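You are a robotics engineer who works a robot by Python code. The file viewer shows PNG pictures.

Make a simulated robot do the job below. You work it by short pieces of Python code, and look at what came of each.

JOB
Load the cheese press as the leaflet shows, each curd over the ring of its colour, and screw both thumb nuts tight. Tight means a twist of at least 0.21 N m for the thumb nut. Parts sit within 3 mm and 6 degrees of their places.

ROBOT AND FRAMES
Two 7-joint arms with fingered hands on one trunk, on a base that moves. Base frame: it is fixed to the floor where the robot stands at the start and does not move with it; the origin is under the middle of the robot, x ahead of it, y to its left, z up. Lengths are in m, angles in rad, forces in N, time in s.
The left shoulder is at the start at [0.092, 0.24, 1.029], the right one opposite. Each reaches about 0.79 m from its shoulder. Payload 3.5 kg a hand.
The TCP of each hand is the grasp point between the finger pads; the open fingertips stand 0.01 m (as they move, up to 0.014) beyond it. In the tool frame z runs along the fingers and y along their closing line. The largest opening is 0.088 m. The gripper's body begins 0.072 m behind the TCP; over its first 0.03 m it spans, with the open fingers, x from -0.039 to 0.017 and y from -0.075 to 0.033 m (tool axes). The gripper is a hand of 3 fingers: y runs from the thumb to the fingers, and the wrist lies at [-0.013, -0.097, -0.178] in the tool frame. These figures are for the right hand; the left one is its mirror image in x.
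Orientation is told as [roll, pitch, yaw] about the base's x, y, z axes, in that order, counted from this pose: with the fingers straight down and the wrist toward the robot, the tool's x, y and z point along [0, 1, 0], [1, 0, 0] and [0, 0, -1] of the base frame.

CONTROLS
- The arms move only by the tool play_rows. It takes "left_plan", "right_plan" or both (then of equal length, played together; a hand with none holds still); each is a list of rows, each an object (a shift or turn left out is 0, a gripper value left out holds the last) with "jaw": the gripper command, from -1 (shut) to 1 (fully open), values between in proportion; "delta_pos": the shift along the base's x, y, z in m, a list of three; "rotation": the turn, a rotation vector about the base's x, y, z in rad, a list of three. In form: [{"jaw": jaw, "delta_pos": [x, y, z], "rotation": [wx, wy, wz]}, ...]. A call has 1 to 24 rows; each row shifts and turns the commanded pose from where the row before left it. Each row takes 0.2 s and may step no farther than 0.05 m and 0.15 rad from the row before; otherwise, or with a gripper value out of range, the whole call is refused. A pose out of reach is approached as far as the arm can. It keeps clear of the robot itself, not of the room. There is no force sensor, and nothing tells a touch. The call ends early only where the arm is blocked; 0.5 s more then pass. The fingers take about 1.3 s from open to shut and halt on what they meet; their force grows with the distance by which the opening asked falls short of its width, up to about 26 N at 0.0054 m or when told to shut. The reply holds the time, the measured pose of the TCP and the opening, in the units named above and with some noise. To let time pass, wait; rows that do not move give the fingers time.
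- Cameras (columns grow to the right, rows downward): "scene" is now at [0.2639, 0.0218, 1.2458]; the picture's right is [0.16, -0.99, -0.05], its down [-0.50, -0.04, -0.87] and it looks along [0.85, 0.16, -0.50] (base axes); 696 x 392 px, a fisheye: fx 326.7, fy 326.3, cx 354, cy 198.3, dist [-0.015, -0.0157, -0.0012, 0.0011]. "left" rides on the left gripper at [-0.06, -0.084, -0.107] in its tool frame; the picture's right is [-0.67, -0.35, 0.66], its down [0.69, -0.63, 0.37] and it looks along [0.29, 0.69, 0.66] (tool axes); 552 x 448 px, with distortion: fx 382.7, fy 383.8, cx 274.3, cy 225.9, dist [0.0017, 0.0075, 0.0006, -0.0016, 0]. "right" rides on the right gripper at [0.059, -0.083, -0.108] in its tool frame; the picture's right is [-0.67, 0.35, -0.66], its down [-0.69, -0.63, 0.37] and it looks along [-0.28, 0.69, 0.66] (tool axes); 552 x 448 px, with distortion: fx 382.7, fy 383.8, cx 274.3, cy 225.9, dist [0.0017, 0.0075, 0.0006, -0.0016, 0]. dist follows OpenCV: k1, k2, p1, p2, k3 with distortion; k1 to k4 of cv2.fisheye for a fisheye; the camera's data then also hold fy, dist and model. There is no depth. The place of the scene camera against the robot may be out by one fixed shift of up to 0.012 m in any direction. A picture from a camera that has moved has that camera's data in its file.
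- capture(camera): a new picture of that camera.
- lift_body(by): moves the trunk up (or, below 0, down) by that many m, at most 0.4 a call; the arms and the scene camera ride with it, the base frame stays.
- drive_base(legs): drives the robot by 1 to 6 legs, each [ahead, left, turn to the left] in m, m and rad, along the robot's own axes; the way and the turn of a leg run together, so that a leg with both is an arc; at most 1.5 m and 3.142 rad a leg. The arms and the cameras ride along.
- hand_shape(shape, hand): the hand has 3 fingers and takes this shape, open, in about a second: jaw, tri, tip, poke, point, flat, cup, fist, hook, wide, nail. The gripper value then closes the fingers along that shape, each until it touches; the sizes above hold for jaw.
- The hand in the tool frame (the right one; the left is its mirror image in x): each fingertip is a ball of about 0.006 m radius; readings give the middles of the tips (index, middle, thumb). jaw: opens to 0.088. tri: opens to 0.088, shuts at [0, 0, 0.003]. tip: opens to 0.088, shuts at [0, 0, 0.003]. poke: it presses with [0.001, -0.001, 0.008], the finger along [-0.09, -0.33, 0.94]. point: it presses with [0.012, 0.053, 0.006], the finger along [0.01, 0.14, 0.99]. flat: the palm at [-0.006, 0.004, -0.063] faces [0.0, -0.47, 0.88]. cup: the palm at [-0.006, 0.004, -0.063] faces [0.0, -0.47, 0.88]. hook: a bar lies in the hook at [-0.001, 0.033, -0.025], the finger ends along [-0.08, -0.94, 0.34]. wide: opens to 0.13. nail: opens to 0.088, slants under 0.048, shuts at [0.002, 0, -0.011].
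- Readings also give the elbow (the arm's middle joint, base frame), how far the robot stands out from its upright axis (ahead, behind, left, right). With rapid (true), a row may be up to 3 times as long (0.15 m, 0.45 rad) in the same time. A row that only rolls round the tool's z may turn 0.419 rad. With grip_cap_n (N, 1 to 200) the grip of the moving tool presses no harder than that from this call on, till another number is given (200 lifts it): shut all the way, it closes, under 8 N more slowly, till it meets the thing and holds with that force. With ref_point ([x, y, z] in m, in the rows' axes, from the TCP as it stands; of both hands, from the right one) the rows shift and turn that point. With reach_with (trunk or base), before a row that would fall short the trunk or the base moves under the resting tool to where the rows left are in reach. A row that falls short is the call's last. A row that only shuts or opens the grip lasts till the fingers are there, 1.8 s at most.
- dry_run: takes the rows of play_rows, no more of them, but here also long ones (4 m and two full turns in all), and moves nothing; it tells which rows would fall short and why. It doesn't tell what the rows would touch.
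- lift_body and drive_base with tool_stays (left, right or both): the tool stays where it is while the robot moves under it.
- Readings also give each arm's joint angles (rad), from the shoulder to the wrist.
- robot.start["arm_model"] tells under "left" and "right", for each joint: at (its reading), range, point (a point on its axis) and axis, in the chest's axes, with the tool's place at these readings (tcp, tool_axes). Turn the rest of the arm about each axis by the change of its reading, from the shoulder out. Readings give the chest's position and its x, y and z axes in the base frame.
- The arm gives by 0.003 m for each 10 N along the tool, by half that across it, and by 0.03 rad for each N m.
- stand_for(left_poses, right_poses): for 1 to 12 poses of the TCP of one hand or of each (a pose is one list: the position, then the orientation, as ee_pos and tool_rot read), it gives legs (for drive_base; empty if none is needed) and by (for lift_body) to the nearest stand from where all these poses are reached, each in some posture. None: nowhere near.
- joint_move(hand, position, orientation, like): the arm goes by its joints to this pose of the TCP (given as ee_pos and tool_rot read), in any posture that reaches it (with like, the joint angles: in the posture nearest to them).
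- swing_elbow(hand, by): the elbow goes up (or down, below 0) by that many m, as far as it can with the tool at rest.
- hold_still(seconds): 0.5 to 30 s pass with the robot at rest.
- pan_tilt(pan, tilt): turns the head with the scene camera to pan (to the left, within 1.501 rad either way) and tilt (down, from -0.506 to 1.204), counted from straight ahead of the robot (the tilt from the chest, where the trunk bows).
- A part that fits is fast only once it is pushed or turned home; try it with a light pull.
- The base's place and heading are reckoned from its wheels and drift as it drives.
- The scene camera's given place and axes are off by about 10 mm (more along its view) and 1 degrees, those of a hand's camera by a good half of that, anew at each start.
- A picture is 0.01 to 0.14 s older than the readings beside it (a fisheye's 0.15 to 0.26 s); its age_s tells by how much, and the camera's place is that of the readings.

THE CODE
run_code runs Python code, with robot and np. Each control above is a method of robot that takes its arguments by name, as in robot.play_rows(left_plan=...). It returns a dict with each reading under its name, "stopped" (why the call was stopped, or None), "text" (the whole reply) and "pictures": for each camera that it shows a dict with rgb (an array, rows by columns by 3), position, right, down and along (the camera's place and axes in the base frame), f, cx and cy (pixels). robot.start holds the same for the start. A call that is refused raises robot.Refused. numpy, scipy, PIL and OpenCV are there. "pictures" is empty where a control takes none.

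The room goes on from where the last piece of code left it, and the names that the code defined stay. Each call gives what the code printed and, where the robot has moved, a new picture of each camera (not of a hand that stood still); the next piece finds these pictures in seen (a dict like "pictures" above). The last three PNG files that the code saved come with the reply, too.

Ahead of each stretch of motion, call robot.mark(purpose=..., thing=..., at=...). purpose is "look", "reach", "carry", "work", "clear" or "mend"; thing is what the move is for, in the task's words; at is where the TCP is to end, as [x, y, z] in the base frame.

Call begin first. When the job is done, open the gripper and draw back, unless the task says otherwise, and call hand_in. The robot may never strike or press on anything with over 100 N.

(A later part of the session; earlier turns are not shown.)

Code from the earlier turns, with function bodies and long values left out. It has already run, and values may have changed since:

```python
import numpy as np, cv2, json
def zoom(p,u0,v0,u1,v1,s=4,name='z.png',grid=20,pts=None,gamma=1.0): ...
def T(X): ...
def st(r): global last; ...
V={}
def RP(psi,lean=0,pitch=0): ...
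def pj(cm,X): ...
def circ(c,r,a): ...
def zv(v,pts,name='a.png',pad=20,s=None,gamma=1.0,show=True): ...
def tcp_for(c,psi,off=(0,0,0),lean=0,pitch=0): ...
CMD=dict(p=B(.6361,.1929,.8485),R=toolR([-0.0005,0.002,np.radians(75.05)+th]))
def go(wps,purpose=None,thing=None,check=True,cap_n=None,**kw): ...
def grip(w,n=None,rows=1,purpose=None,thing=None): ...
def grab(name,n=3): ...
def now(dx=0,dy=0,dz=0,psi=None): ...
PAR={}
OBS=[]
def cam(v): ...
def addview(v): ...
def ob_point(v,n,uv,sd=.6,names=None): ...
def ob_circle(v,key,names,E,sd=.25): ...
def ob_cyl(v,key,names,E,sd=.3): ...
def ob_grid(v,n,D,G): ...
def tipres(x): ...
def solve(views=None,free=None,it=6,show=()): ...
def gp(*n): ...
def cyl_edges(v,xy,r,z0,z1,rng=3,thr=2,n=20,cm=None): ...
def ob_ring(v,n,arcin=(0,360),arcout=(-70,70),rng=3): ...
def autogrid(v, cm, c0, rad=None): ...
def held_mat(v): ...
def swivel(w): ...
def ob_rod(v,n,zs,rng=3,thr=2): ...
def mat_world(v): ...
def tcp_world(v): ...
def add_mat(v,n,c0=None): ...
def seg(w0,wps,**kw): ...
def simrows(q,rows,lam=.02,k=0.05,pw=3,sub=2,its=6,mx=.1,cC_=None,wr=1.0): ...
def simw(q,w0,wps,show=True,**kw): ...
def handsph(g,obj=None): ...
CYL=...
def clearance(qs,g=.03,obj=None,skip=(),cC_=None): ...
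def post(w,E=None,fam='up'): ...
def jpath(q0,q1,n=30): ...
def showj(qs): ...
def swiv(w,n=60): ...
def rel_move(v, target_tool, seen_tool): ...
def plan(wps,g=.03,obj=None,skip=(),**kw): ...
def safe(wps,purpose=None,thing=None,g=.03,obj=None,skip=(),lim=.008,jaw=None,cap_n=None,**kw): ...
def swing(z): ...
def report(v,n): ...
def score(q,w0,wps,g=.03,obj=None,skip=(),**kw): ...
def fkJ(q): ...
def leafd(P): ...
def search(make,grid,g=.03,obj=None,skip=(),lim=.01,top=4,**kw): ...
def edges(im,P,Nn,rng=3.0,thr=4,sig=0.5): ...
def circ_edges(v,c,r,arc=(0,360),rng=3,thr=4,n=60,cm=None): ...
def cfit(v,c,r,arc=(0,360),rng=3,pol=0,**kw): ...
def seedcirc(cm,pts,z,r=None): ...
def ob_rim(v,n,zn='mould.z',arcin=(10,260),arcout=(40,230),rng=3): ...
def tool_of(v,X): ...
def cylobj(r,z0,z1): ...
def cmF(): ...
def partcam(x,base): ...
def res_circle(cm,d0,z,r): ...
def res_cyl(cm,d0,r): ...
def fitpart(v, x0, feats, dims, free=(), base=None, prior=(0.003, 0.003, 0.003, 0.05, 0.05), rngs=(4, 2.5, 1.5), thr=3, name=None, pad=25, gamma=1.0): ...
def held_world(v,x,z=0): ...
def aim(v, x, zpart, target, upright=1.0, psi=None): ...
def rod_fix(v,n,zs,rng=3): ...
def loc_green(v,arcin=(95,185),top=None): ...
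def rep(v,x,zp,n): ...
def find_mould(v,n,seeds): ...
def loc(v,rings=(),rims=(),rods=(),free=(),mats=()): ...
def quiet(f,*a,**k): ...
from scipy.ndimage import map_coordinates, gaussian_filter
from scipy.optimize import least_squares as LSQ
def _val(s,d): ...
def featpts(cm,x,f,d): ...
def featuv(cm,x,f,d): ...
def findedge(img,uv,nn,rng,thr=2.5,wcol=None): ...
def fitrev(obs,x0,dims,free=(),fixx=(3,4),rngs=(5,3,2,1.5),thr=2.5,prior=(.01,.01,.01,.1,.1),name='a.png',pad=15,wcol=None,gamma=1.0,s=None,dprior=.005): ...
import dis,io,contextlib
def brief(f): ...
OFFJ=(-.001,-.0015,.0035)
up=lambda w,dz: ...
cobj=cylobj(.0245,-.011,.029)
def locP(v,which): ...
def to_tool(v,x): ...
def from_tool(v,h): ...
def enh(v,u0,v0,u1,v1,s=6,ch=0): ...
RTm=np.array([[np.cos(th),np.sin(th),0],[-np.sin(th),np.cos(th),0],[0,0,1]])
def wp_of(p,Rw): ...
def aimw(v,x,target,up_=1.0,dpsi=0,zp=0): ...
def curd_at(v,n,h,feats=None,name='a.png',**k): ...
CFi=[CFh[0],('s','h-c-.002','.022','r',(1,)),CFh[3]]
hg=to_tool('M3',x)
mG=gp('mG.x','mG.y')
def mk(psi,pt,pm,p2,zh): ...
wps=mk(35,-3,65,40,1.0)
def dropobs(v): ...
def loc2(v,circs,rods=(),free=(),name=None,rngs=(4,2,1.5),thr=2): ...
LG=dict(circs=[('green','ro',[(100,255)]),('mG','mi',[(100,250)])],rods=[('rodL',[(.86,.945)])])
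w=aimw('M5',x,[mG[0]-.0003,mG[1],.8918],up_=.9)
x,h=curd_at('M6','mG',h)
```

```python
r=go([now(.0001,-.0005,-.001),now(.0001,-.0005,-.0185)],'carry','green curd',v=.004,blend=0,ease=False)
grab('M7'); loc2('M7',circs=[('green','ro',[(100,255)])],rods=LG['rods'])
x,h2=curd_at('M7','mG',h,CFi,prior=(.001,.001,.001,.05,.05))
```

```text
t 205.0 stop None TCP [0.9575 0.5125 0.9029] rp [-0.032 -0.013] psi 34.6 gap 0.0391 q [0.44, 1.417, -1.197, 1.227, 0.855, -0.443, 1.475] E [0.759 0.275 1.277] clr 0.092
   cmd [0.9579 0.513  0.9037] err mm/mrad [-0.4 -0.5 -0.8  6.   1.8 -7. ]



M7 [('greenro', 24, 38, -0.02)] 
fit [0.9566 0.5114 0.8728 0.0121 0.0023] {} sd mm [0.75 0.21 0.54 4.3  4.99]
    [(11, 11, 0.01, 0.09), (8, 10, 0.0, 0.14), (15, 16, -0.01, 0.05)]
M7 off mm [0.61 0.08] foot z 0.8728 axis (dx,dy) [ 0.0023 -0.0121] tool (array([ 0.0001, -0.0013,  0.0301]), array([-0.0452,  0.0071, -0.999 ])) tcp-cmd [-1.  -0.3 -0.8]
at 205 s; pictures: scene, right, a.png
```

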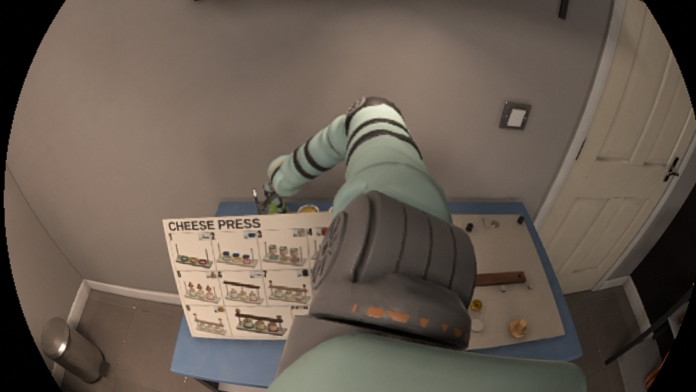

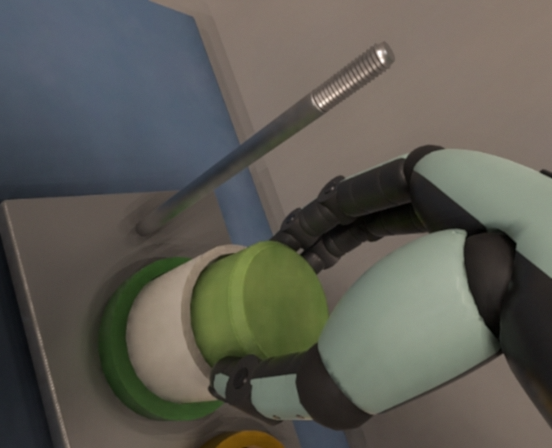

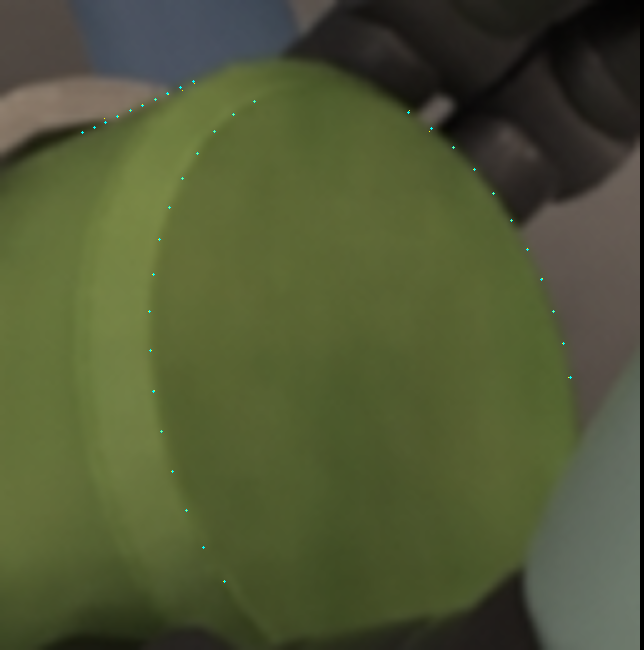

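```python
grip(.06,200,purpose='clear',thing='green curd')
grab('M8'); loc2('M8',circs=[('green','ro',[(100,255)]),('mG','mi',[(-60,200)])],rods=LG['rods'])
zoom(V['M8'],90,220,340,440,s=4,name='a.png',grid=20,pts=pj(cam('M8'),circ([*mG,.882],.0215,np.linspace(0,6.28,30))))
zoom(V['D1'],255,10,405,130,s=7,name='b.png',grid=10)
zoom(V['R3'],120,255,270,370,s=7,name='c.png',grid=10)
for k in V:
    cm=cam(k); u=[pj(cm,np.array([*p,.85])) for p in [(0.722,.189),(.791,.195),(.602,-.107)]]
    vis=[i for i,(a,p) in enumerate(zip(u,[(0.722,.189),(.791,.195),(.602,-.107)])) if (cm[0]@(np.array([*p,.85])-cm[1]))[2]>0 and 10<np.ravel(a)[0]<400 and 10<np.ravel(a)[1]<438]
    if vis: print(k,[(i+1,np.round(np.ravel(u[i])).tolist()) for i in vis])
```

```text
t 206.2 stop None TCP [0.9572 0.5126 0.9034] rp [-0.032 -0.014] psi 34.7 gap 0.061 q [0.44, 1.419, -1.196, 1.229, 0.855, -0.443, 1.477] E [0.757 0.278 1.277] clr 0.092
   cmd [0.9579 0.513  0.9037] err mm/mrad [-0.7 -0.3 -0.3  6.6  1.  -5. ]
[[0.0058, 0.0359, 0.0033], [-0.0087, 0.0363, 0.0027], [0.0001, -0.0371, 0.0036]]



M8 [('greenro', 28, 38, 0.07), ('mGmi', 64, 65, -0.27)] 
R3 [(1, [169.0, 294.0]), (2, [235.0, 326.0])]
A1 [(1, [304.0, 388.0]), (2, [371.0, 410.0])]
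R0 [(3, [162.0, 138.0])]
R1 [(3, [90.0, 215.0])]
R2 [(1, [313.0, 296.0]), (2, [351.0, 320.0])]
C1 [(1, [381.0, 237.0])]
D1 [(1, [316.0, 52.0]), (2, [364.0, 81.0])]
D2 [(1, [340.0, 27.0]), (2, [386.0, 62.0])]
at 206 s; pictures: scene, right, a.png, b.png, c.png
```

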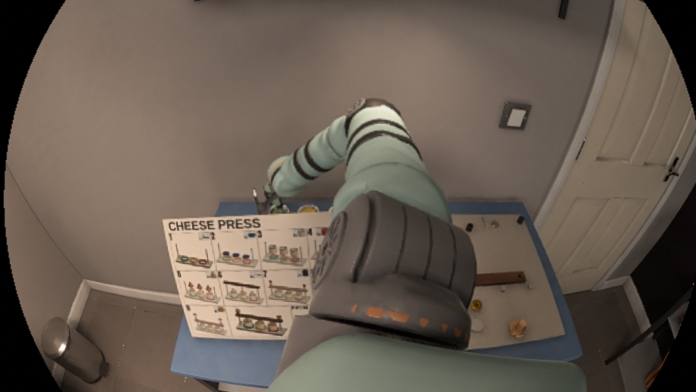

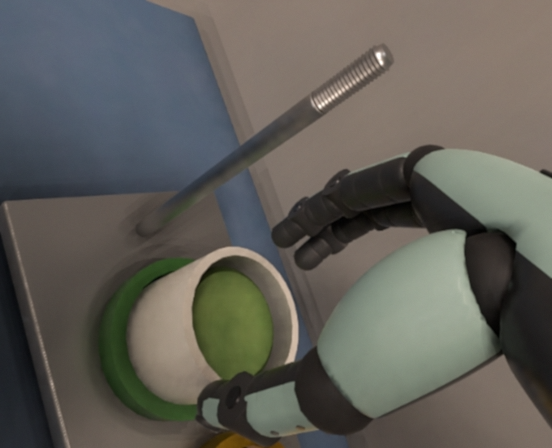

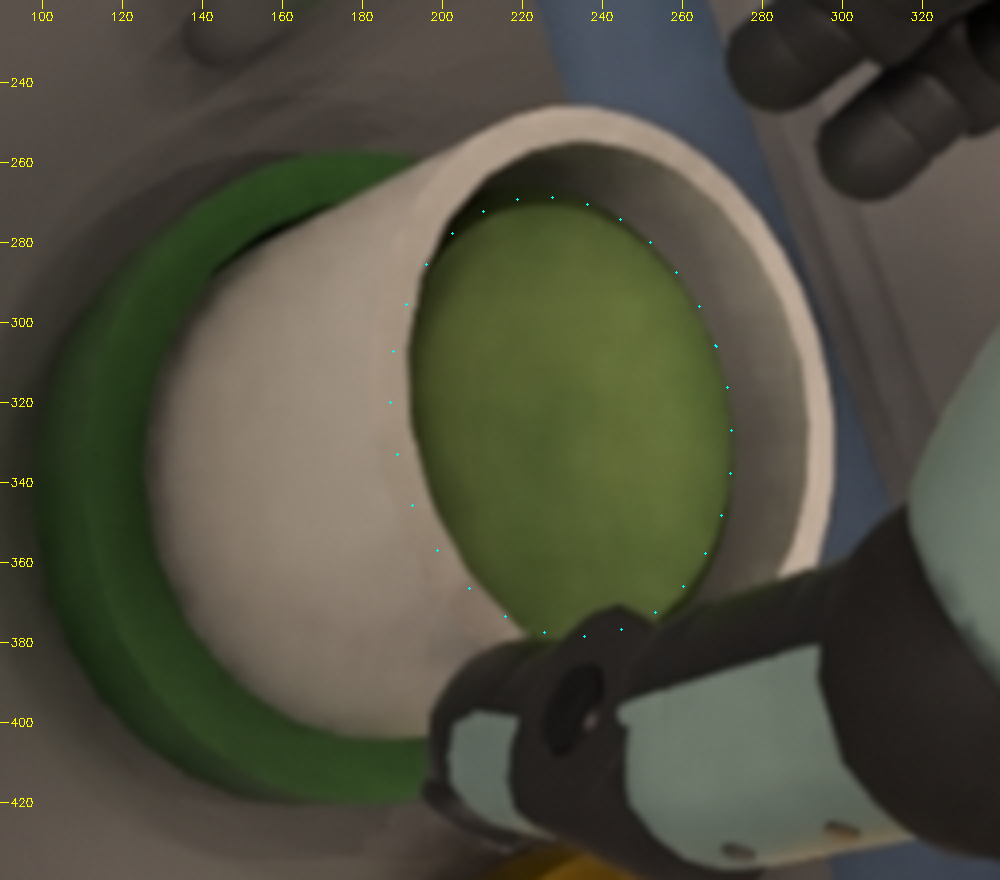

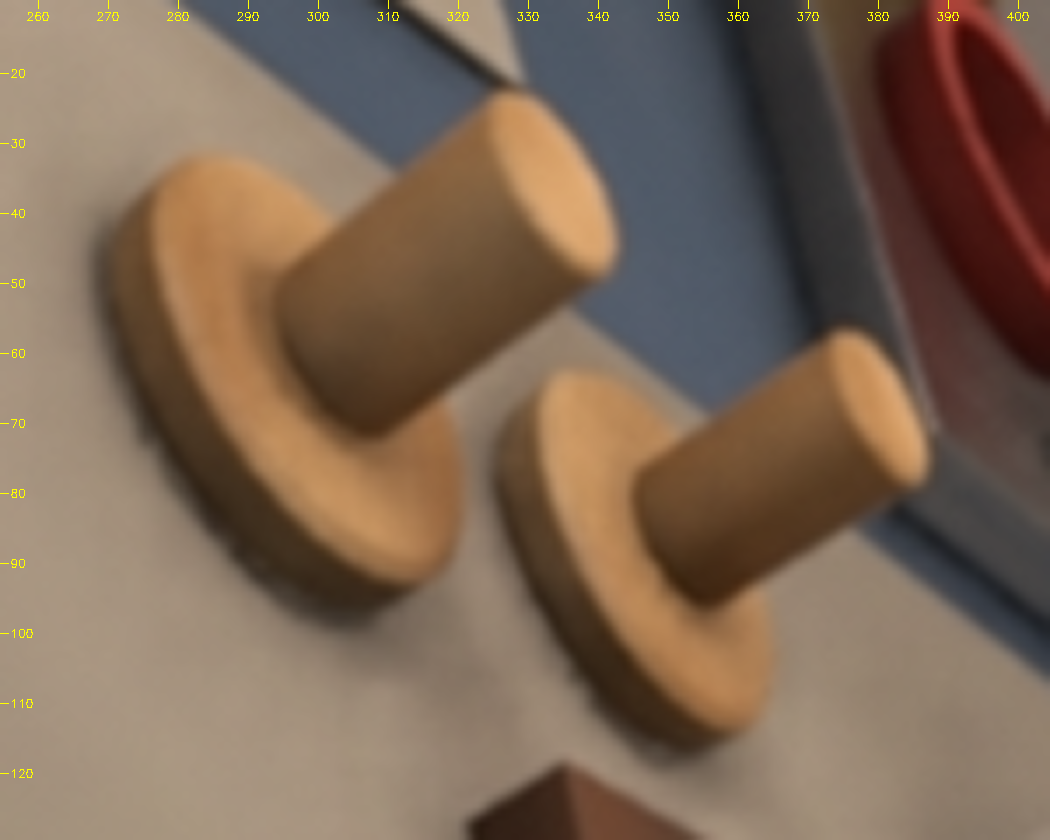

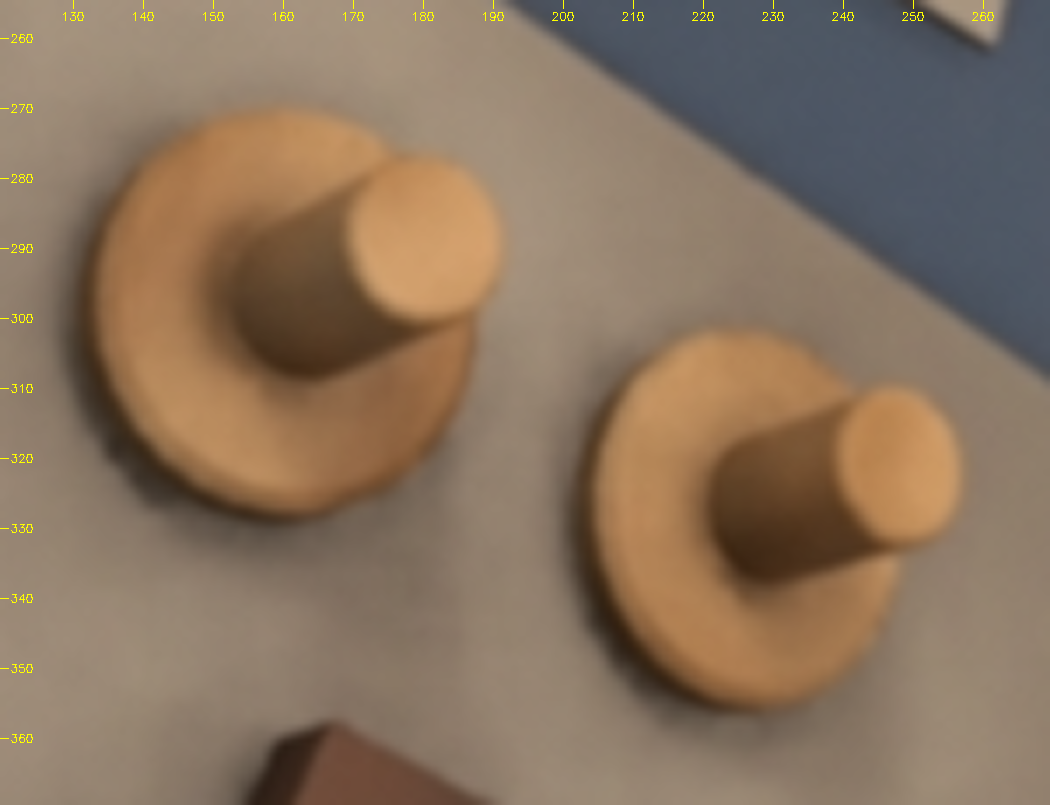

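```python
FD={'R':.0245,'t':.006,'r':.009,'h':.038}
FFa=[('c','h','r',[(0,360)],0,12),('s','t+.004','h-.002','r',(1,-1),8),('c','t','r',[(110,250)],0,12),('c','t','R',[(75,285)],0,8)]
FP={}
for n,p in [('fol1',(.722,.189)),('fol2',(.791,.195))]:
    x,d=fitrev([('D1',FFa),('R3',FFa)],[*p,.8297],FD,free=('R','t','r','h'),fixx=(2,3,4),rngs=(6,4,3,2,1.5),thr=2,name='a.png' if n=='fol1' else 'b.png')
    FP[n]=x
```

```text
fit [0.7219 0.1903 0.8297 0.     0.    ] {'R': 0.0246, 't': 0.0056, 'r': 0.0096, 'h': 0.037} sd mm [0.09 0.1  0.08 0.09 0.05 0.13]
    [(30, 30, 0.5, 0.62), (16, 16, -0.29, 0.29), (6, 11, -0.65, 0.86), (25, 26, 0.04, 0.08), (29, 30, -0.1, 0.2), (15, 16, 0.81, 0.87), (6, 11, -0.27, 0.47), (21, 26, -0.16, 0.52)]
fit [0.7916 0.1975 0.8297 0.     0.    ] {'R': 0.0244, 't': 0.0054, 'r': 0.0097, 'h': 0.0371} sd mm [0.12 0.11 0.08 0.1  0.07 0.12]
    [(30, 30, 0.34, 0.43), (16, 16, -0.4, 0.42), (0, 11, 0, 0), (26, 26, 0.05, 0.13), (30, 30, -0.07, 0.24), (15, 16, 0.95, 0.95), (3, 11, 0.16, 1.11), (25, 26, -0.21, 0.38)]
at 206 s; pictures: a.png, b.png
```

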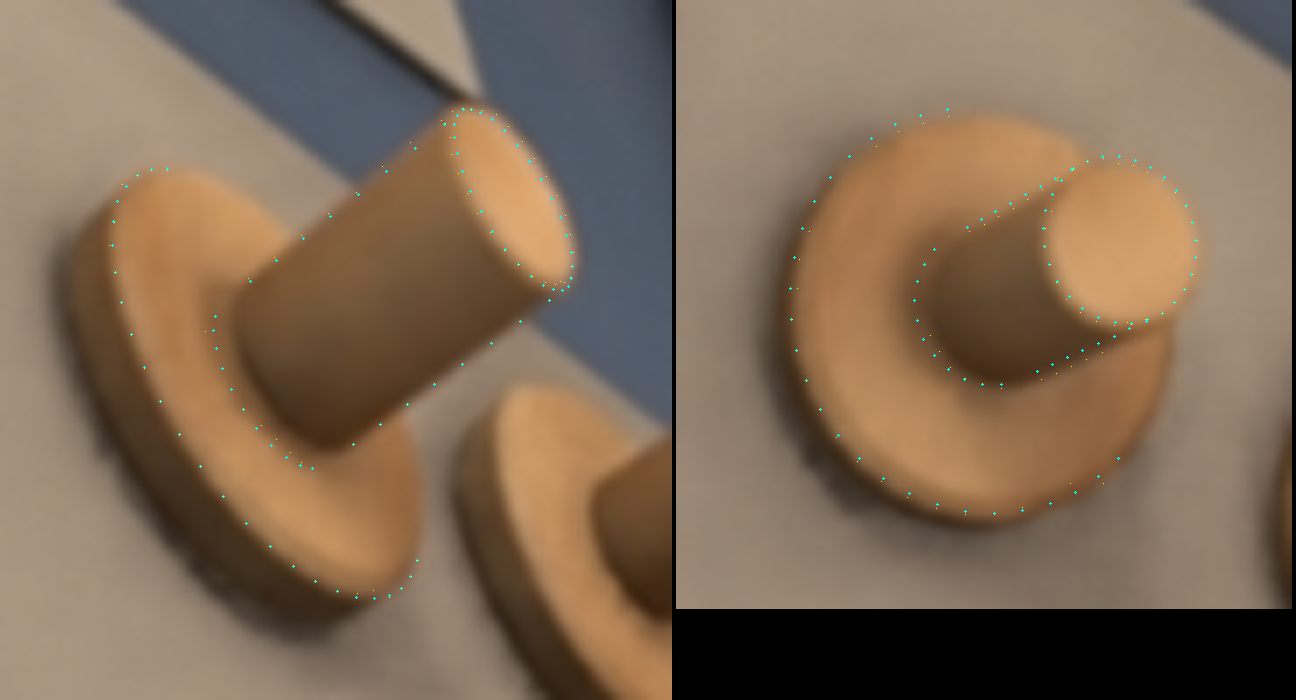

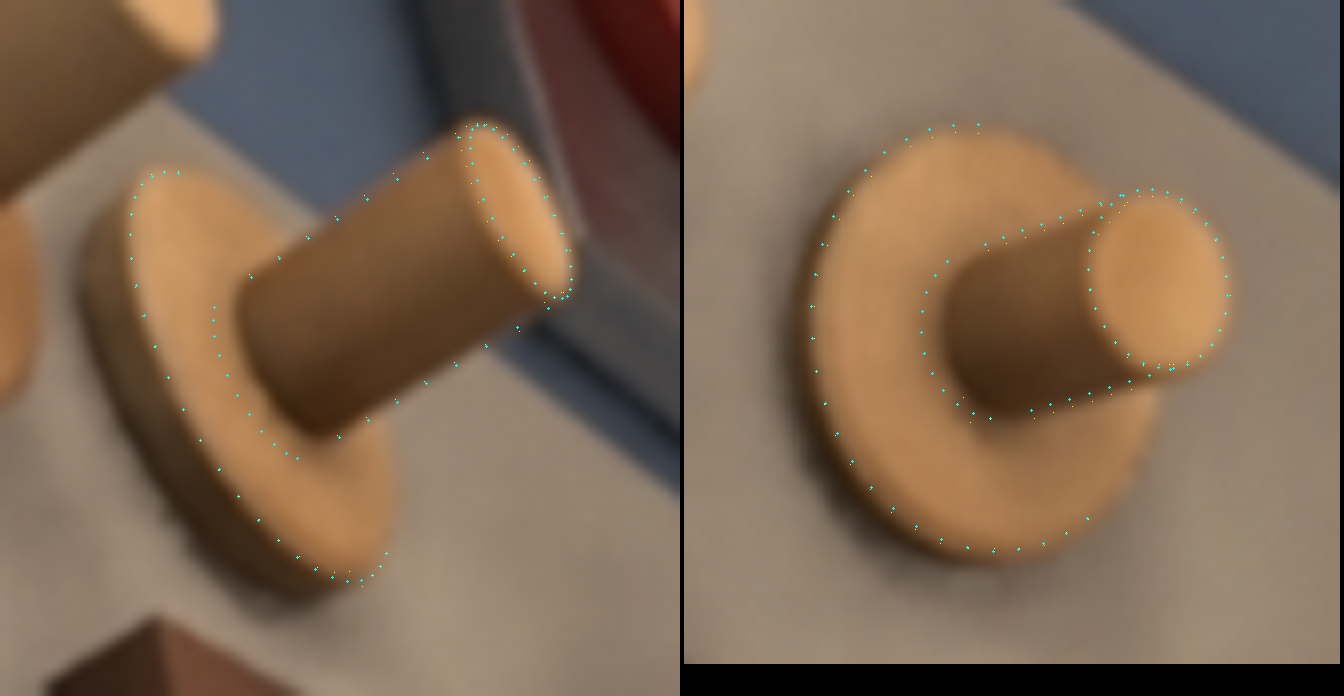

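```python
CYL['fol1']=(.7219,.1903,.868,.01);CYL['fol2']=(.7916,.1975,.868,.01);CYL['fol3']=(.602,-.107,.868,.01)
def mk(psi,pt,p2,pm,y3):
    wg=tcp_for((.7916,.1975,.854),psi,OFFJ,0,0)
    return [now(0,0,.05),(.968,.46,1.0,p2,0,pt),(.978,.35,1.008,pm,0,pt),(.965,y3,1.008,pm,0,0),(.87,.17,.97,psi,0,0),up(wg,.06),up(wg,.035)]
search(mk,[(60,75),(0,-3),(35,45,55),(65,),(.25,.22)],g=.045,skip=('mG','fol2'),top=8,v=.04)
```

```text
0.28 (75, -3, 35, 65, 0.22) 0.28 0.49 [-0.59  1.7  -1.1   1.63  1.11  0.9  -0.1   0.74  0.15  1.35] {'leaf': (0.032, 0, 16), 'wall': (0.027, 3, 4), 'rodR': (0.023, 7, 2), 'rodL': (0.023, 0, 5), 'mY': (0.044, 0, 2)}
0.29 (60, -3, 35, 65, 0.22) 0.28 0.5 [-0.58  1.71 -1.13  1.73  1.43  0.9  -0.18  0.74  0.15  1.35] {'leaf': (0.032, 0, 16), 'wall': (0.027, 3, 4), 'rodR': (0.023, 7, 2), 'rodL': (0.023, 0, 5), 'fol1': (0.044, 17, 2), 'mY': (0.044, 0, 2)}
0.37 (75, -3, 35, 65, 0.25) 0.24 0.51 [-0.58  1.7  -1.12  1.63  1.11  0.9  -0.1   0.74  0.15  1.35] {'leaf': (0.033, 0, 16), 'wall': (0.027, 3, 4), 'rodR': (0.014, 10, 0), 'rodL': (0.023, 0, 5), 'mY': (0.044, 0, 2)}
0.37 (60, -3, 35, 65, 0.25) 0.25 0.51 [-0.57  1.72 -1.15  1.73  1.43  0.9  -0.18  0.74  0.15  1.35] {'leaf': (0.033, 0, 16), 'wall': (0.027, 3, 4), 'rodR': (0.014, 10, 0), 'rodL': (0.023, 0, 5), 'fol1': (0.044, 16, 2), 'mY': (0.044, 0, 2)}
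0.41 (60, -3, 45, 65, 0.22) 0.4 0.48 [ 0.2   1.71 -2.06  1.73  1.44  1.1  -0.21  0.75  0.19  1.34] {'leaf': (0.033, 0, 16), 'wall': (0.031, 3, 4), 'rodR': (0.02, 6, 2), 'rodL': (0.023, 0, 5), 'fol1': (0.044, 15, 2), 'mY': (0.044, 0, 2)}
0.41 (75, -3, 45, 65, 0.22) 0.4 0.5 [ 0.17  1.7  -2.03  1.63  1.18  1.11 -0.2   0.75  0.19  1.34] {'leaf': (0.033, 0, 16), 'wall': (0.031, 3, 4), 'rodR': (0.02, 6, 2), 'rodL': (0.023, 0, 5), 'mY': (0.044, 0, 2)}
0.53 (60, -3, 45, 65, 0.25) 0.34 0.46 [ 0.21  1.71 -2.07  1.73  1.44  1.11 -0.22  0.75  0.19  1.34] {'leaf': (0.032, 0, 16), 'wall': (0.031, 3, 4), 'rodR': (0.013, 9, 0), 'rodL': (0.023, 0, 5), 'fol1': (0.044, 15, 2), 'mY': (0.044, 0, 2)}
0.53 (75, -3, 45, 65, 0.25) 0.35 0.49 [ 0.18  1.7  -2.04  1.63  1.18  1.11 -0.2   0.75  0.19  1.34] {'leaf': (0.032, 0, 16), 'wall': (0.031, 3, 4), 'rodR': (0.013, 9, 0), 'rodL': (0.023, 0, 5), 'mY': (0.044, 0, 2)}
at 206 s; pictures: none, as the robot has not moved
```

```python
wps=mk(70,-3,35,65,.22)
r=safe(wps,'reach','follower',g=.05,skip=('mG',),jaw=.042,v=.04)
grab('N1')
FD={'R':.0245,'t':.0055,'r':.0097,'h':.0372}
x,d=fitrev([('N1',[FFa[0],FFa[1],FFa[3]])],[.7916,.1975,.8297],FD,free=('t','r','h'),fixx=(2,3,4),rngs=(8,5,3,2,1.5),thr=2,name='a.png')
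```

```text
plan n 18 end q [-0.59  1.7  -1.11  1.66  1.22  0.89 -0.13] E [0.74 0.15 1.35] maxdq 0.28 mg 0.49 err 0.000 {'leaf': (0.032, 0, 16), 'wall': (0.023, 3, 4), 'rodR': (0.021, 7, 2), 'rodL': (0.025, 0, 5), 'fol2': (0.044, 17, 2), 'mY': (0.044, 0, 2)}
t 210.3 stop None TCP [0.7881 0.1979 0.8932] rp [-0.001  0.001] psi 69.9 gap 0.0428 q [-0.623, 1.698, -1.075, 1.665, 1.227, 0.885, -0.148] E [0.734 0.15  1.354] clr 0.180
   cmd [0.7912 0.1993 0.8925] err mm/mrad [-3.1 -1.3  0.7 -1.3 -0.6 -1.7]
fit [0.7914 0.1972 0.8297 0.     0.    ] {'t': 0.0067, 'r': 0.01, 'h': 0.0376} sd mm [0.16 0.11 0.42 0.04 0.26]
    [(23, 30, 0.01, 0.17), (14, 16, -0.11, 0.21), (24, 26, -0.01, 0.1)]
at 210 s; pictures: scene, right, a.png
```

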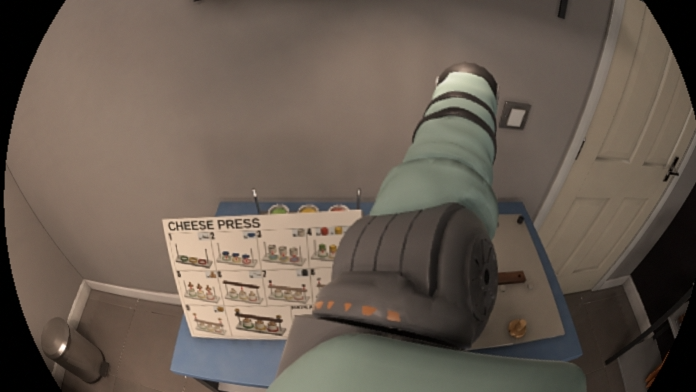

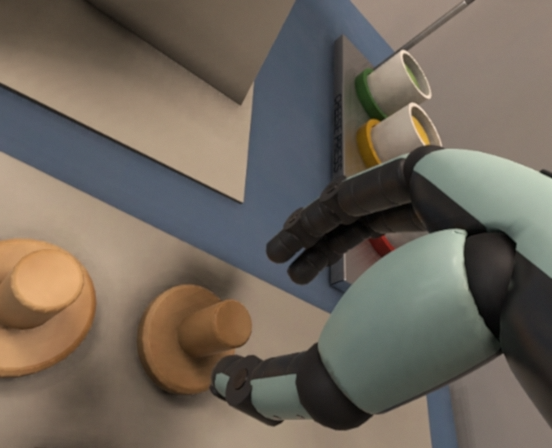

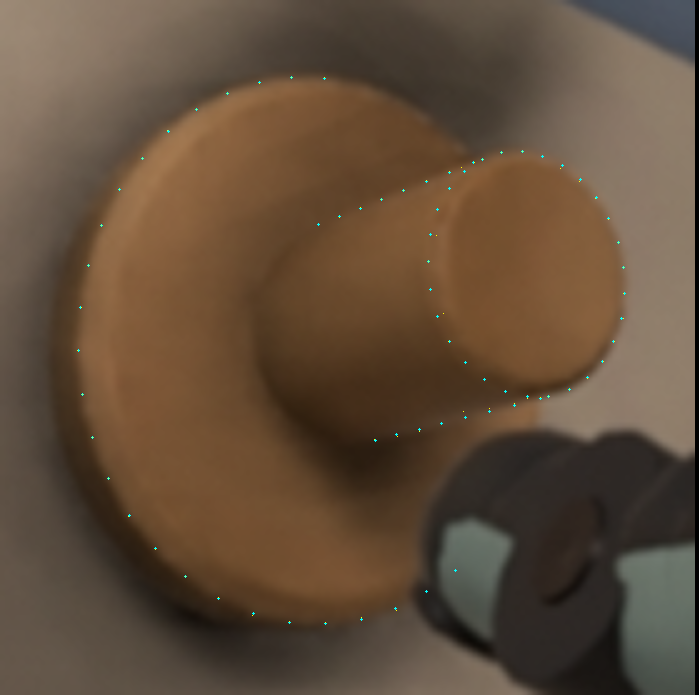

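```python
print(tcp_world('N1')[0]-T(CMD['p']))
wg=tcp_for((.7914,.1972,.854),70,(-.0015,-.002,.0035),0,0); wg=(wg[0]+.001,wg[1]+.0005,wg[2]-.0003)+wg[3:]
r=safe([up(wg,.024),wg],'reach','follower',g=.042,skip=('fol2',),v=.02)
grab('N2')
FD={'R':.0245,'t':.0067,'r':.01,'h':.0376}
FFh=[('c','h','r',[(-60,100)],0,12),('s','t+.005','h-.002','r',(1,),8),('c','t','R',[(20,215)],0,6)]
x,d=fitrev([('N2',FFh)],[.7914,.1972,.8297],FD,fixx=(3,4),rngs=(8,5,3,2,1.5),thr=1.5,name='a.png')
print(tool_of('N2',x[:3]+[0,0,.0245]))
```

```text
[-0.0019 -0.0012 -0.0001]
plan n 3 end q [-0.55  1.58 -1.09  1.55  1.2   0.82 -0.12] E [0.73 0.13 1.32] maxdq 0.06 mg 0.55 err 0.000 {'table': (0.018, 2, 0), 'fol1': (0.044, 2, 8)}
t 211.9 stop None TCP [0.7895 0.1994 0.8576] rp [-0.001  0.001] psi 69.9 gap 0.0428 q [-0.564, 1.574, -1.073, 1.548, 1.192, 0.813, -0.113] E [0.731 0.137 1.319] clr 0.177
   cmd [0.7917 0.2001 0.8572] err mm/mrad [-2.1 -0.7  0.4 -1.3 -0.6 -1.7]
fit [0.7913 0.1968 0.8304 0.     0.    ] {} sd mm [0.08 0.06 0.12]
    [(12, 13, -0.0, 0.06), (8, 8, 0.03, 0.07), (30, 32, 0.04, 0.14)]
[-0.0018 -0.0019  0.0021]
at 212 s; pictures: scene, right, a.png
```

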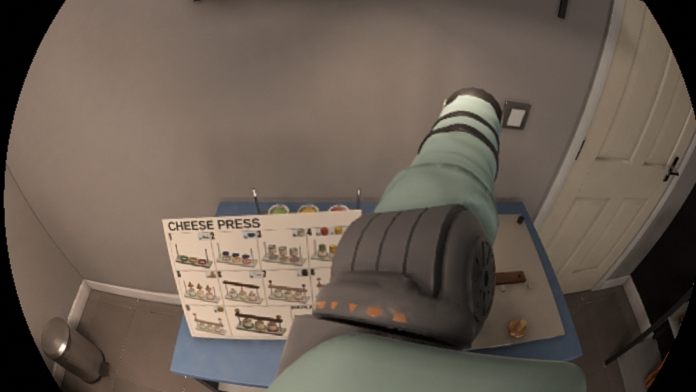

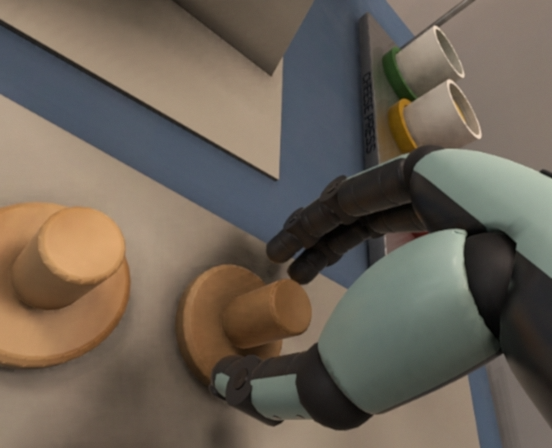

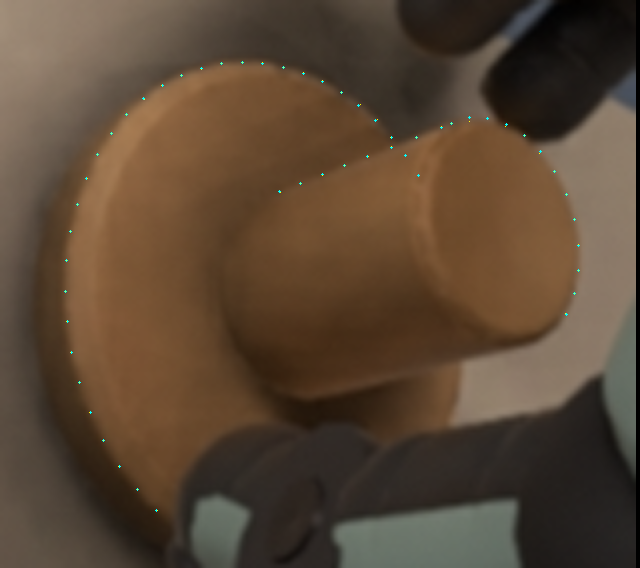

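```python
xs=x.copy(); CYL.pop('fol2',None)
grip(0,10,purpose='reach',thing='follower')
r=go([now(0,0,.018)],'carry','follower',v=.008)
grab('N3'); print(last['right_fingertips'])
FFh=[('c','h','r',[(-10,100)],0,12),('s','t+.005','h-.002','r',(1,),8),('c','t','R',[(45,215)],0,6)]
x,d=fitrev([('N3',FFh)],xs[:3]+[0,0,.018],FD,fixx=(),rngs=(8,5,3,2,1.5),thr=1.5,name='a.png')
hf=to_tool('N3',x); print(hf)
```

```text
t 213.6 stop None TCP [0.7895 0.1995 0.8578] rp [-0.001  0.001] psi 69.9 gap 0.0127 q [-0.564, 1.574, -1.075, 1.548, 1.192, 0.813, -0.113] E [0.731 0.137 1.319] clr 0.177
   cmd [0.7917 0.2001 0.8572] err mm/mrad [-2.2 -0.6  0.6 -1.3 -0.6 -1.7]
[[0.006, 0.0109, 0.0043], [-0.01, 0.0125, 0.0038], [0.0, -0.0153, 0.0032]]
t 215.1 stop None TCP [0.7899 0.1992 0.8737] rp [-0.001  0.001] psi 69.9 gap 0.0134 q [-0.592, 1.637, -1.068, 1.607, 1.213, 0.838, -0.129] E [0.731 0.142 1.336] clr 0.178
   cmd [0.7917 0.2001 0.8752] err mm/mrad [-1.8 -0.9 -1.5 -1.3 -0.6 -1.7]
[[0.0049, 0.011, 0.003], [-0.0089, 0.0129, 0.0042], [0.0014, -0.0134, 0.0018]]
fit [ 0.7914  0.1971  0.848  -0.0204  0.0456] {} sd mm [0.2  0.14 0.22 3.67 7.88]
    [(9, 9, 0.04, 0.3), (8, 8, -0.03, 0.06), (26, 28, -0.04, 0.33)]
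(array([-0.0015, -0.0017,  0.0264]), array([-0.038 ,  0.0336, -0.9987]))
at 215 s; pictures: scene, right, a.png
```

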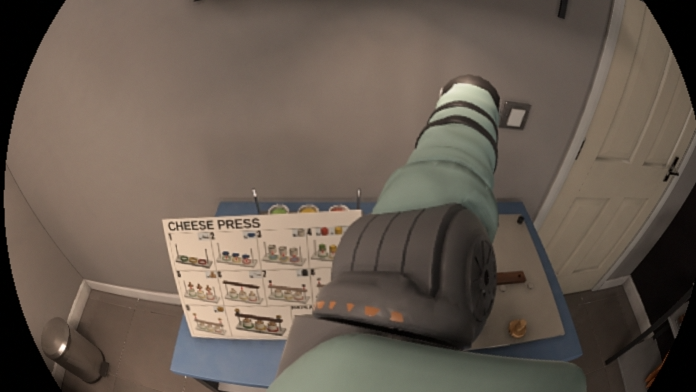

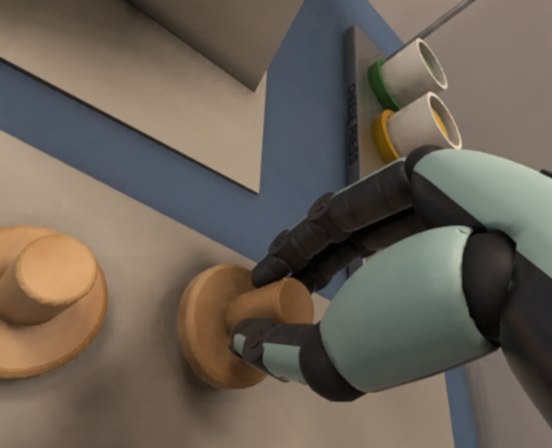

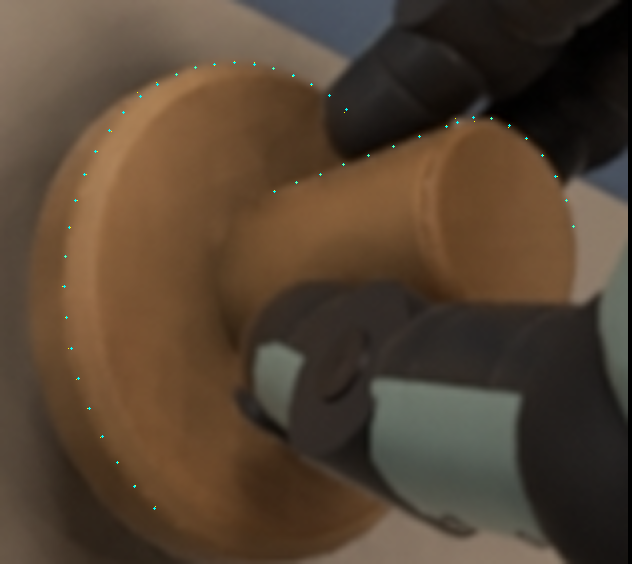

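```python
FD={'R':.0245,'t':.0067,'r':.01,'h':.0376,'t2':.0085,'Rt':.0225,'cb':.0015,'h2':.0388,'rt':.009}
FFb=[('c','h2','rt',[(0,360)],0,12),('s','t2+.003','h-.002','r',(1,-1),8),('c','t','R',[(100,215)],0,6),('c','t','R',[(40,90)],0,6),('c','t2','Rt',[(100,215)],0,6),('c','cb','R',[(130,215)],0,6)]
for v in ['N1','N2']:
    x,d=fitrev([(v,FFb)],[.7913,.1969,.8300],FD,free=('t','r','t2','Rt','cb','h2','rt'),fixx=(2,3,4),rngs=(2.5,2,1.5),thr=1.,name='a.png' if v=='N1' else 'b.png',dprior=.001)
```

```text
fit [0.7912 0.197  0.83   0.     0.    ] {'t': 0.0067, 'r': 0.0099, 't2': 0.0089, 'Rt': 0.0224, 'cb': 0.0007, 'h2': 0.0388, 'rt': 0.0089} sd mm [0.12 0.1  0.3  0.05 0.36 0.09 0.34 0.2  0.05]
    [(21, 30, 0.0, 0.15), (14, 16, -0.18, 0.24), (19, 19, 0.01, 0.08), (8, 8, -0.0, 0.09), (14, 19, 0.02, 0.14), (11, 14, 0.03, 0.09)]
fit [0.7911 0.1966 0.83   0.     0.    ] {'t': 0.0076, 'r': 0.01, 't2': 0.0095, 'Rt': 0.0224, 'cb': 0.0015, 'h2': 0.0393, 'rt': 0.0089} sd mm [0.11 0.09 0.22 0.04 0.26 0.08 0.27 0.14 0.05]
    [(25, 30, 0.03, 0.3), (15, 16, -0.06, 0.13), (19, 19, 0.02, 0.08), (8, 8, 0.06, 0.16), (16, 19, -0.03, 0.12), (8, 14, 0.02, 0.12)]
at 215 s; pictures: a.png, b.png
```

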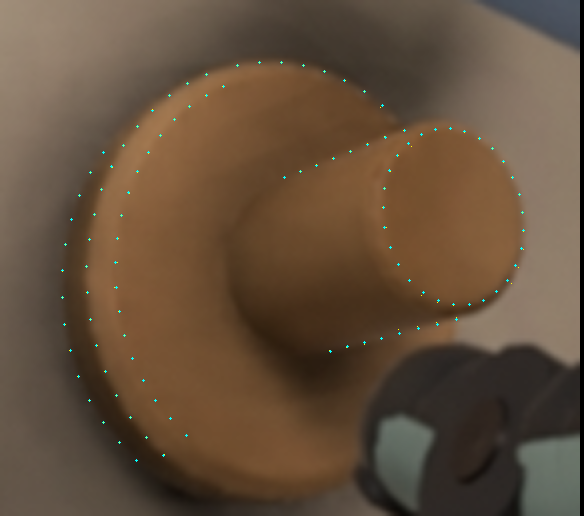

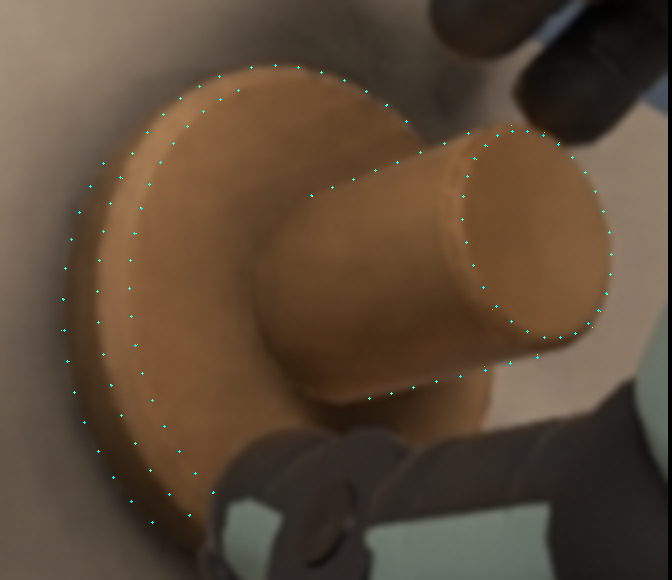

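```python
FD={'R':.0245,'t':.008,'r':.01,'h':.039,'t2':.010,'Rt':.0224,'cb':.002,'h2':.0399,'rt':.0089}
FFh=[('c','h2','rt',[(0,170)],0,10),('s','t2+.005','h-.002','r',(1,),8),('c','t','R',[(55,90),(275,290)],0,5),('c','t2','Rt',[(100,225)],0,6),('c','cb','R',[(120,250)],0,6)]
x,d=fitrev([('N2',FFh[:2]+FFb[3:])],[.7911,.1966,.8295],FD,fixx=(),rngs=(3,2,1.5),thr=1.,name=None); print(to_tool('N2',x))
x,d=fitrev([('N3',FFh)],[.7914,.1971,.8468],FD,fixx=(),rngs=(3,2,1.5),thr=1.,name='a.png')
hf=to_tool('N3',x); print(hf)
fobj=cylobj(.0245,.017,.028)
def mk(psi,pt,pm,p2,zh):
    wt=tcp_for((*mG,.896),psi,hf[0],0,0)
    return [now(0,0,.05),(.87,.17,.99,70,0,0),(.975,.22,1.024,pm,0,0),(.978,.345,1.024,pm,0,pt),(.965,.45,zh,p2,0,pt),up(wt,.04),wt]
search(mk,[(30,40),(0,-3),(65,),(35,40,50),(1.0,)],g=.018,obj=fobj,skip=('mG',),top=6,v=.04)
```

```text
fit [ 0.7912  0.1967  0.8294  0.0021 -0.002 ] {} sd mm [0.1  0.13 0.24 2.54 3.37]
    [(14, 17, -0.17, 0.25), (8, 8, -0.02, 0.04), (8, 8, 0.0, 0.17), (16, 19, -0.09, 0.16), (8, 14, 0.13, 0.21)]
(array([-0.0017, -0.002 ,  0.0276]), array([-0.0001, -0.004 , -1.    ]))
fit [ 0.7915  0.1973  0.8464 -0.0176  0.0473] {} sd mm [0.08 0.07 0.15 2.73 2.82]
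    [(15, 17, 0.28, 0.28), (8, 8, 0.1, 0.1), (10, 10, -0.17, 0.21), (16, 20, 0.01, 0.09), (21, 21, -0.06, 0.17)]
(array([-0.0015, -0.0015,  0.0279]), array([-0.0405,  0.0316, -0.9987]))
0.22 (30, -3, 65, 35, 1.0) 0.22 0.47 [ 0.26  1.41 -0.87  1.28  0.97 -0.61  1.39  0.76  0.25  1.27] {'leaf': (0.036, 17, 16), 'wall': (0.035, 8, 11), 'table': (0.038, 0, 34), 'rodR': (0.018, 8, 41), 'rodL': (0.024, 17, 5), 'fol1': (0.037, 0, 41), 'mY': (0.032, 17, 39)}
0.24 (40, -3, 65, 35, 1.0) 0.23 0.47 [ 0.29  1.44 -0.95  1.25  1.09 -0.43  1.09  0.76  0.25  1.28] {'leaf': (0.035, 17, 16), 'wall': (0.035, 8, 11), 'table': (0.038, 0, 34), 'rodR': (0.018, 8, 41), 'rodL': (0.019, 17, 5), 'fol1': (0.037, 0, 41), 'mY': (0.031, 17, 39)}
0.43 (40, -3, 65, 40, 1.0) 0.43 0.47 [ 0.59  1.49 -1.43  1.26  0.95 -0.28  1.35  0.76  0.28  1.3 ] {'leaf': (0.035, 17, 16), 'wall': (0.035, 8, 11), 'table': (0.038, 0, 34), 'rodR': (0.019, 8, 34), 'rodL': (0.019, 17, 5), 'fol1': (0.037, 0, 41), 'mY': (0.031, 17, 39)}
0.43 (30, -3, 65, 40, 1.0) 0.43 0.47 [ 0.55  1.48 -1.33  1.29  0.91 -0.48  1.6   0.76  0.28  1.3 ] {'leaf': (0.036, 17, 16), 'wall': (0.035, 8, 11), 'table': (0.038, 0, 34), 'rodR': (0.019, 8, 34), 'rodL': (0.024, 17, 5), 'fol1': (0.037, 0, 41), 'mY': (0.032, 17, 39)}
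0.74 (30, -3, 65, 50, 1.0) 0.73 0.32 [ 1.07  1.44 -2.14  1.28  0.56 -0.3   2.18  0.76  0.33  1.34] {'leaf': (0.036, 17, 16), 'wall': (0.035, 8, 11), 'table': (0.038, 0, 34), 'rodR': (0.018, 8, 34), 'rodL': (0.024, 17, 5), 'fol1': (0.037, 0, 41), 'mY': (0.032, 17, 39)}
0.76 (40, -3, 65, 50, 1.0) 0.75 0.4 [ 0.99  1.46 -2.05  1.25  0.29 -0.15  2.18  0.76  0.32  1.33] {'leaf': (0.035, 16, 16), 'wall': (0.035, 8, 11), 'table': (0.038, 0, 34), 'rodR': (0.019, 8, 34), 'rodL': (0.019, 16, 5), 'fol1': (0.037, 0, 41), 'mY': (0.031, 16, 39)}
at 215 s; pictures: a.png
```

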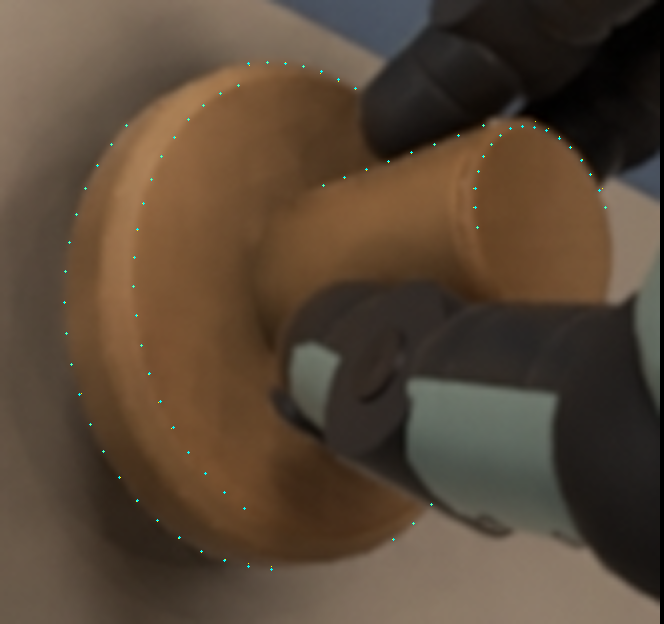

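```python
def upw(h,foot,psi):
    f=lambda a:(RTm@RP(psi,a[0],a[1])@h[1])[:2]
    a=LSQ(f,[0.,0.]).x
    return tuple(float(k) for k in tcp_for(foot,psi,h[0],a[0],a[1]))
wt=upw(hf,(mG[0]+.0008,mG[1]+.0003,.8955),35); print(wt)
wps=[now(0,0,.05),(.87,.17,.99,70,0,0),(.975,.22,1.024,65,0,0),(.978,.345,1.024,65,0,-3),(.965,.45,1.0,38,1,-3),up(wt,.04),wt]
r=safe(wps,'carry','follower',g=.018,obj=fobj,skip=('mG',),v=.04)
grab('N4')
LG2=dict(circs=[('green','ro',[(100,255)]),('mG','mi',[(110,250)])],rods=LG['rods'])
loc2('N4',**LG2)
def part_at(v,tgt,h,feats,dims,name='a.png',rngs=(4,3,2,1.5),thr=.8,**k):
    x,d=fitrev([(v,feats)],from_tool(v,h),dims,fixx=(),rngs=rngs,thr=thr,name=name,**k)
    hh=to_tool(v,x)
    print(v,'off mm',np.round((x[:2]-np.array(tgt))*1e3,2),'foot z',round(x[2],4),'axis (dx,dy)',np.round([x[4],-x[3]],4),'tool',hh, 'tcp-cmd',np.round((tcp_world(v)[0]-T(CMD['p']))*1e3,1))
    return x,hh
x,h=part_at('N4',mG,hf,FFh,FD)
```

```text
(0.9558052914226949, 0.514168239772466, 0.923372464381304, 35.0, 2.322734953828126, -1.808627959654047)
plan n 18 end q [ 0.35  1.45 -1.04  1.3   0.85 -0.53  1.46] E [0.76 0.26 1.28] maxdq 0.26 mg 0.47 err 0.000 {'leaf': (0.028, 17, 16), 'wall': (0.035, 8, 11), 'table': (0.038, 0, 34), 'rodR': (0.018, 8, 34), 'rodL': (0.019, 17, 5), 'fol1': (0.037, 0, 41), 'mY': (0.032, 17, 39)}
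t 219.2 stop None TCP [0.9542 0.5152 0.9216] rp [-0.043 -0.032] psi 35.0 gap 0.0131 q [0.302, 1.435, -0.963, 1.307, 0.848, -0.546, 1.442] E [0.761 0.257 1.278] clr 0.095
   cmd [0.9558 0.5142 0.9234] err mm/mrad [-1.6  1.  -1.8 -1.8 -1.8 -0.9]



N4 [('greenro', 27, 38, 0.07), ('mGmi', 35, 35, -0.16)] 
fit [ 0.956   0.511   0.892   0.0318 -0.0166] {} sd mm [0.09 0.04 0.13 2.07 3.08]
    [(13, 17, 0.02, 0.21), (6, 8, 0.29, 0.29), (10, 10, 0.07, 0.19), (20, 20, -0.05, 0.11), (19, 21, 0.04, 0.17)]
N4 off mm [-0.06 -0.38] foot z 0.892 axis (dx,dy) [-0.0166 -0.0318] tool (array([-0.0026, -0.0016,  0.0279]), array([-0.0605,  0.0014, -0.9982])) tcp-cmd [-1.5  0.4 -3.6]
at 219 s; pictures: scene, right, a.png
```

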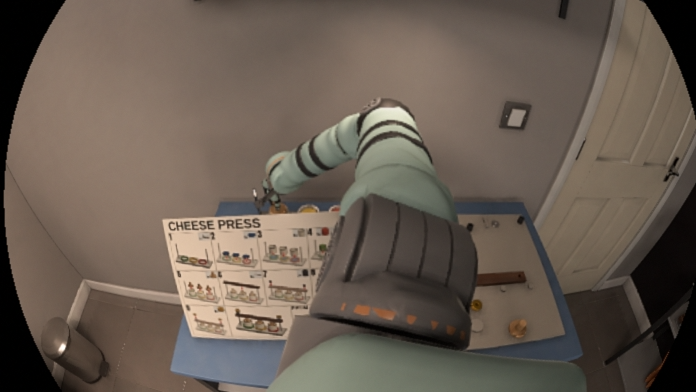

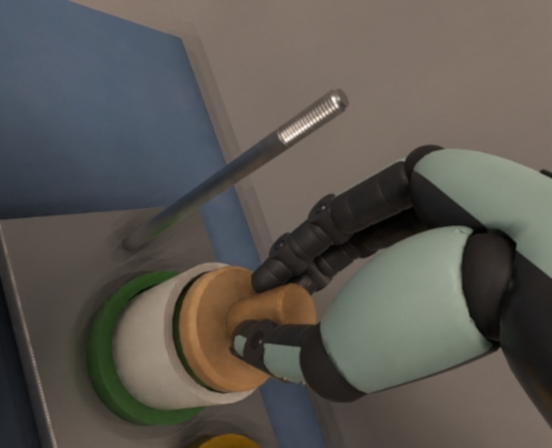

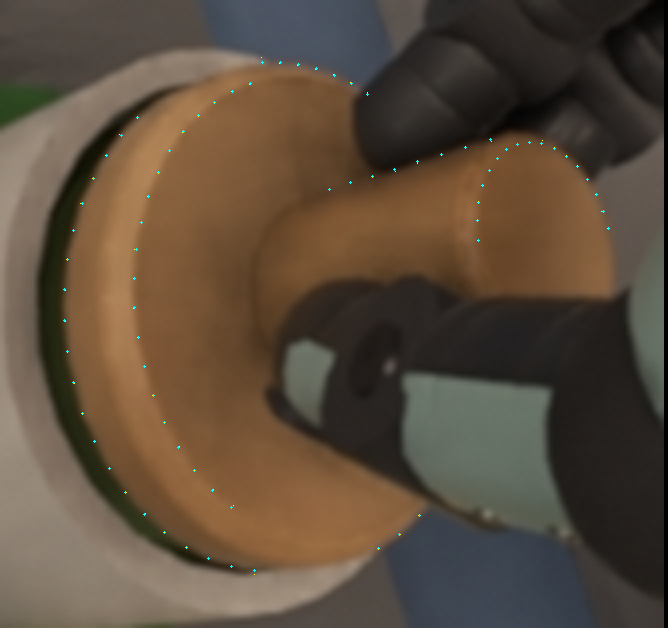

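```python
w=aimw('N4',x,[*mG,.8905],up_=.6)
r=go([w,up(w,-.0085)],'carry','follower',v=.003,w=.02,blend=0,ease=False)
grab('N5'); loc2('N5',circs=[('green','ro',[(100,255)]),('mG','mi',[(110,250)])],rods=LG['rods'])
FFi=[FFh[0],FFh[1],('c','t2','Rt',[(60,225)],0,6)]
x,h2=part_at('N5',mG,h,FFi,FD,prior=(.002,.002,.002,.05,.05))
```

```text
t 221.0 stop None TCP [0.9546 0.5146 0.9129] rp [-0.054 -0.014] psi 35.0 gap 0.0126 q [0.321, 1.412, -0.983, 1.272, 0.885, -0.546, 1.395] E [0.758 0.265 1.274] clr 0.092
   cmd [0.9561 0.5151 0.9133] err mm/mrad [-1.6 -0.5 -0.4 -2.  -3.3 -1.1]



N5 [('greenro', 30, 38, 0.09), ('mGmi', 35, 35, -0.18)] 
fit [ 0.9574  0.5105  0.884   0.0107 -0.0369] {} sd mm [0.16 0.08 0.24 3.11 6.32]
    [(13, 17, 0.01, 0.23), (6, 8, 0.25, 0.25), (23, 27, 0.0, 0.11)]
N5 off mm [ 1.43 -0.83] foot z 0.884 axis (dx,dy) [-0.0369 -0.0107] tool (array([-0.0035, -0.0007,  0.0281]), array([-0.0417, -0.0216, -0.9989])) tcp-cmd [-1.3 -0.3 -1.5]
at 221 s; pictures: scene, right, a.png
```

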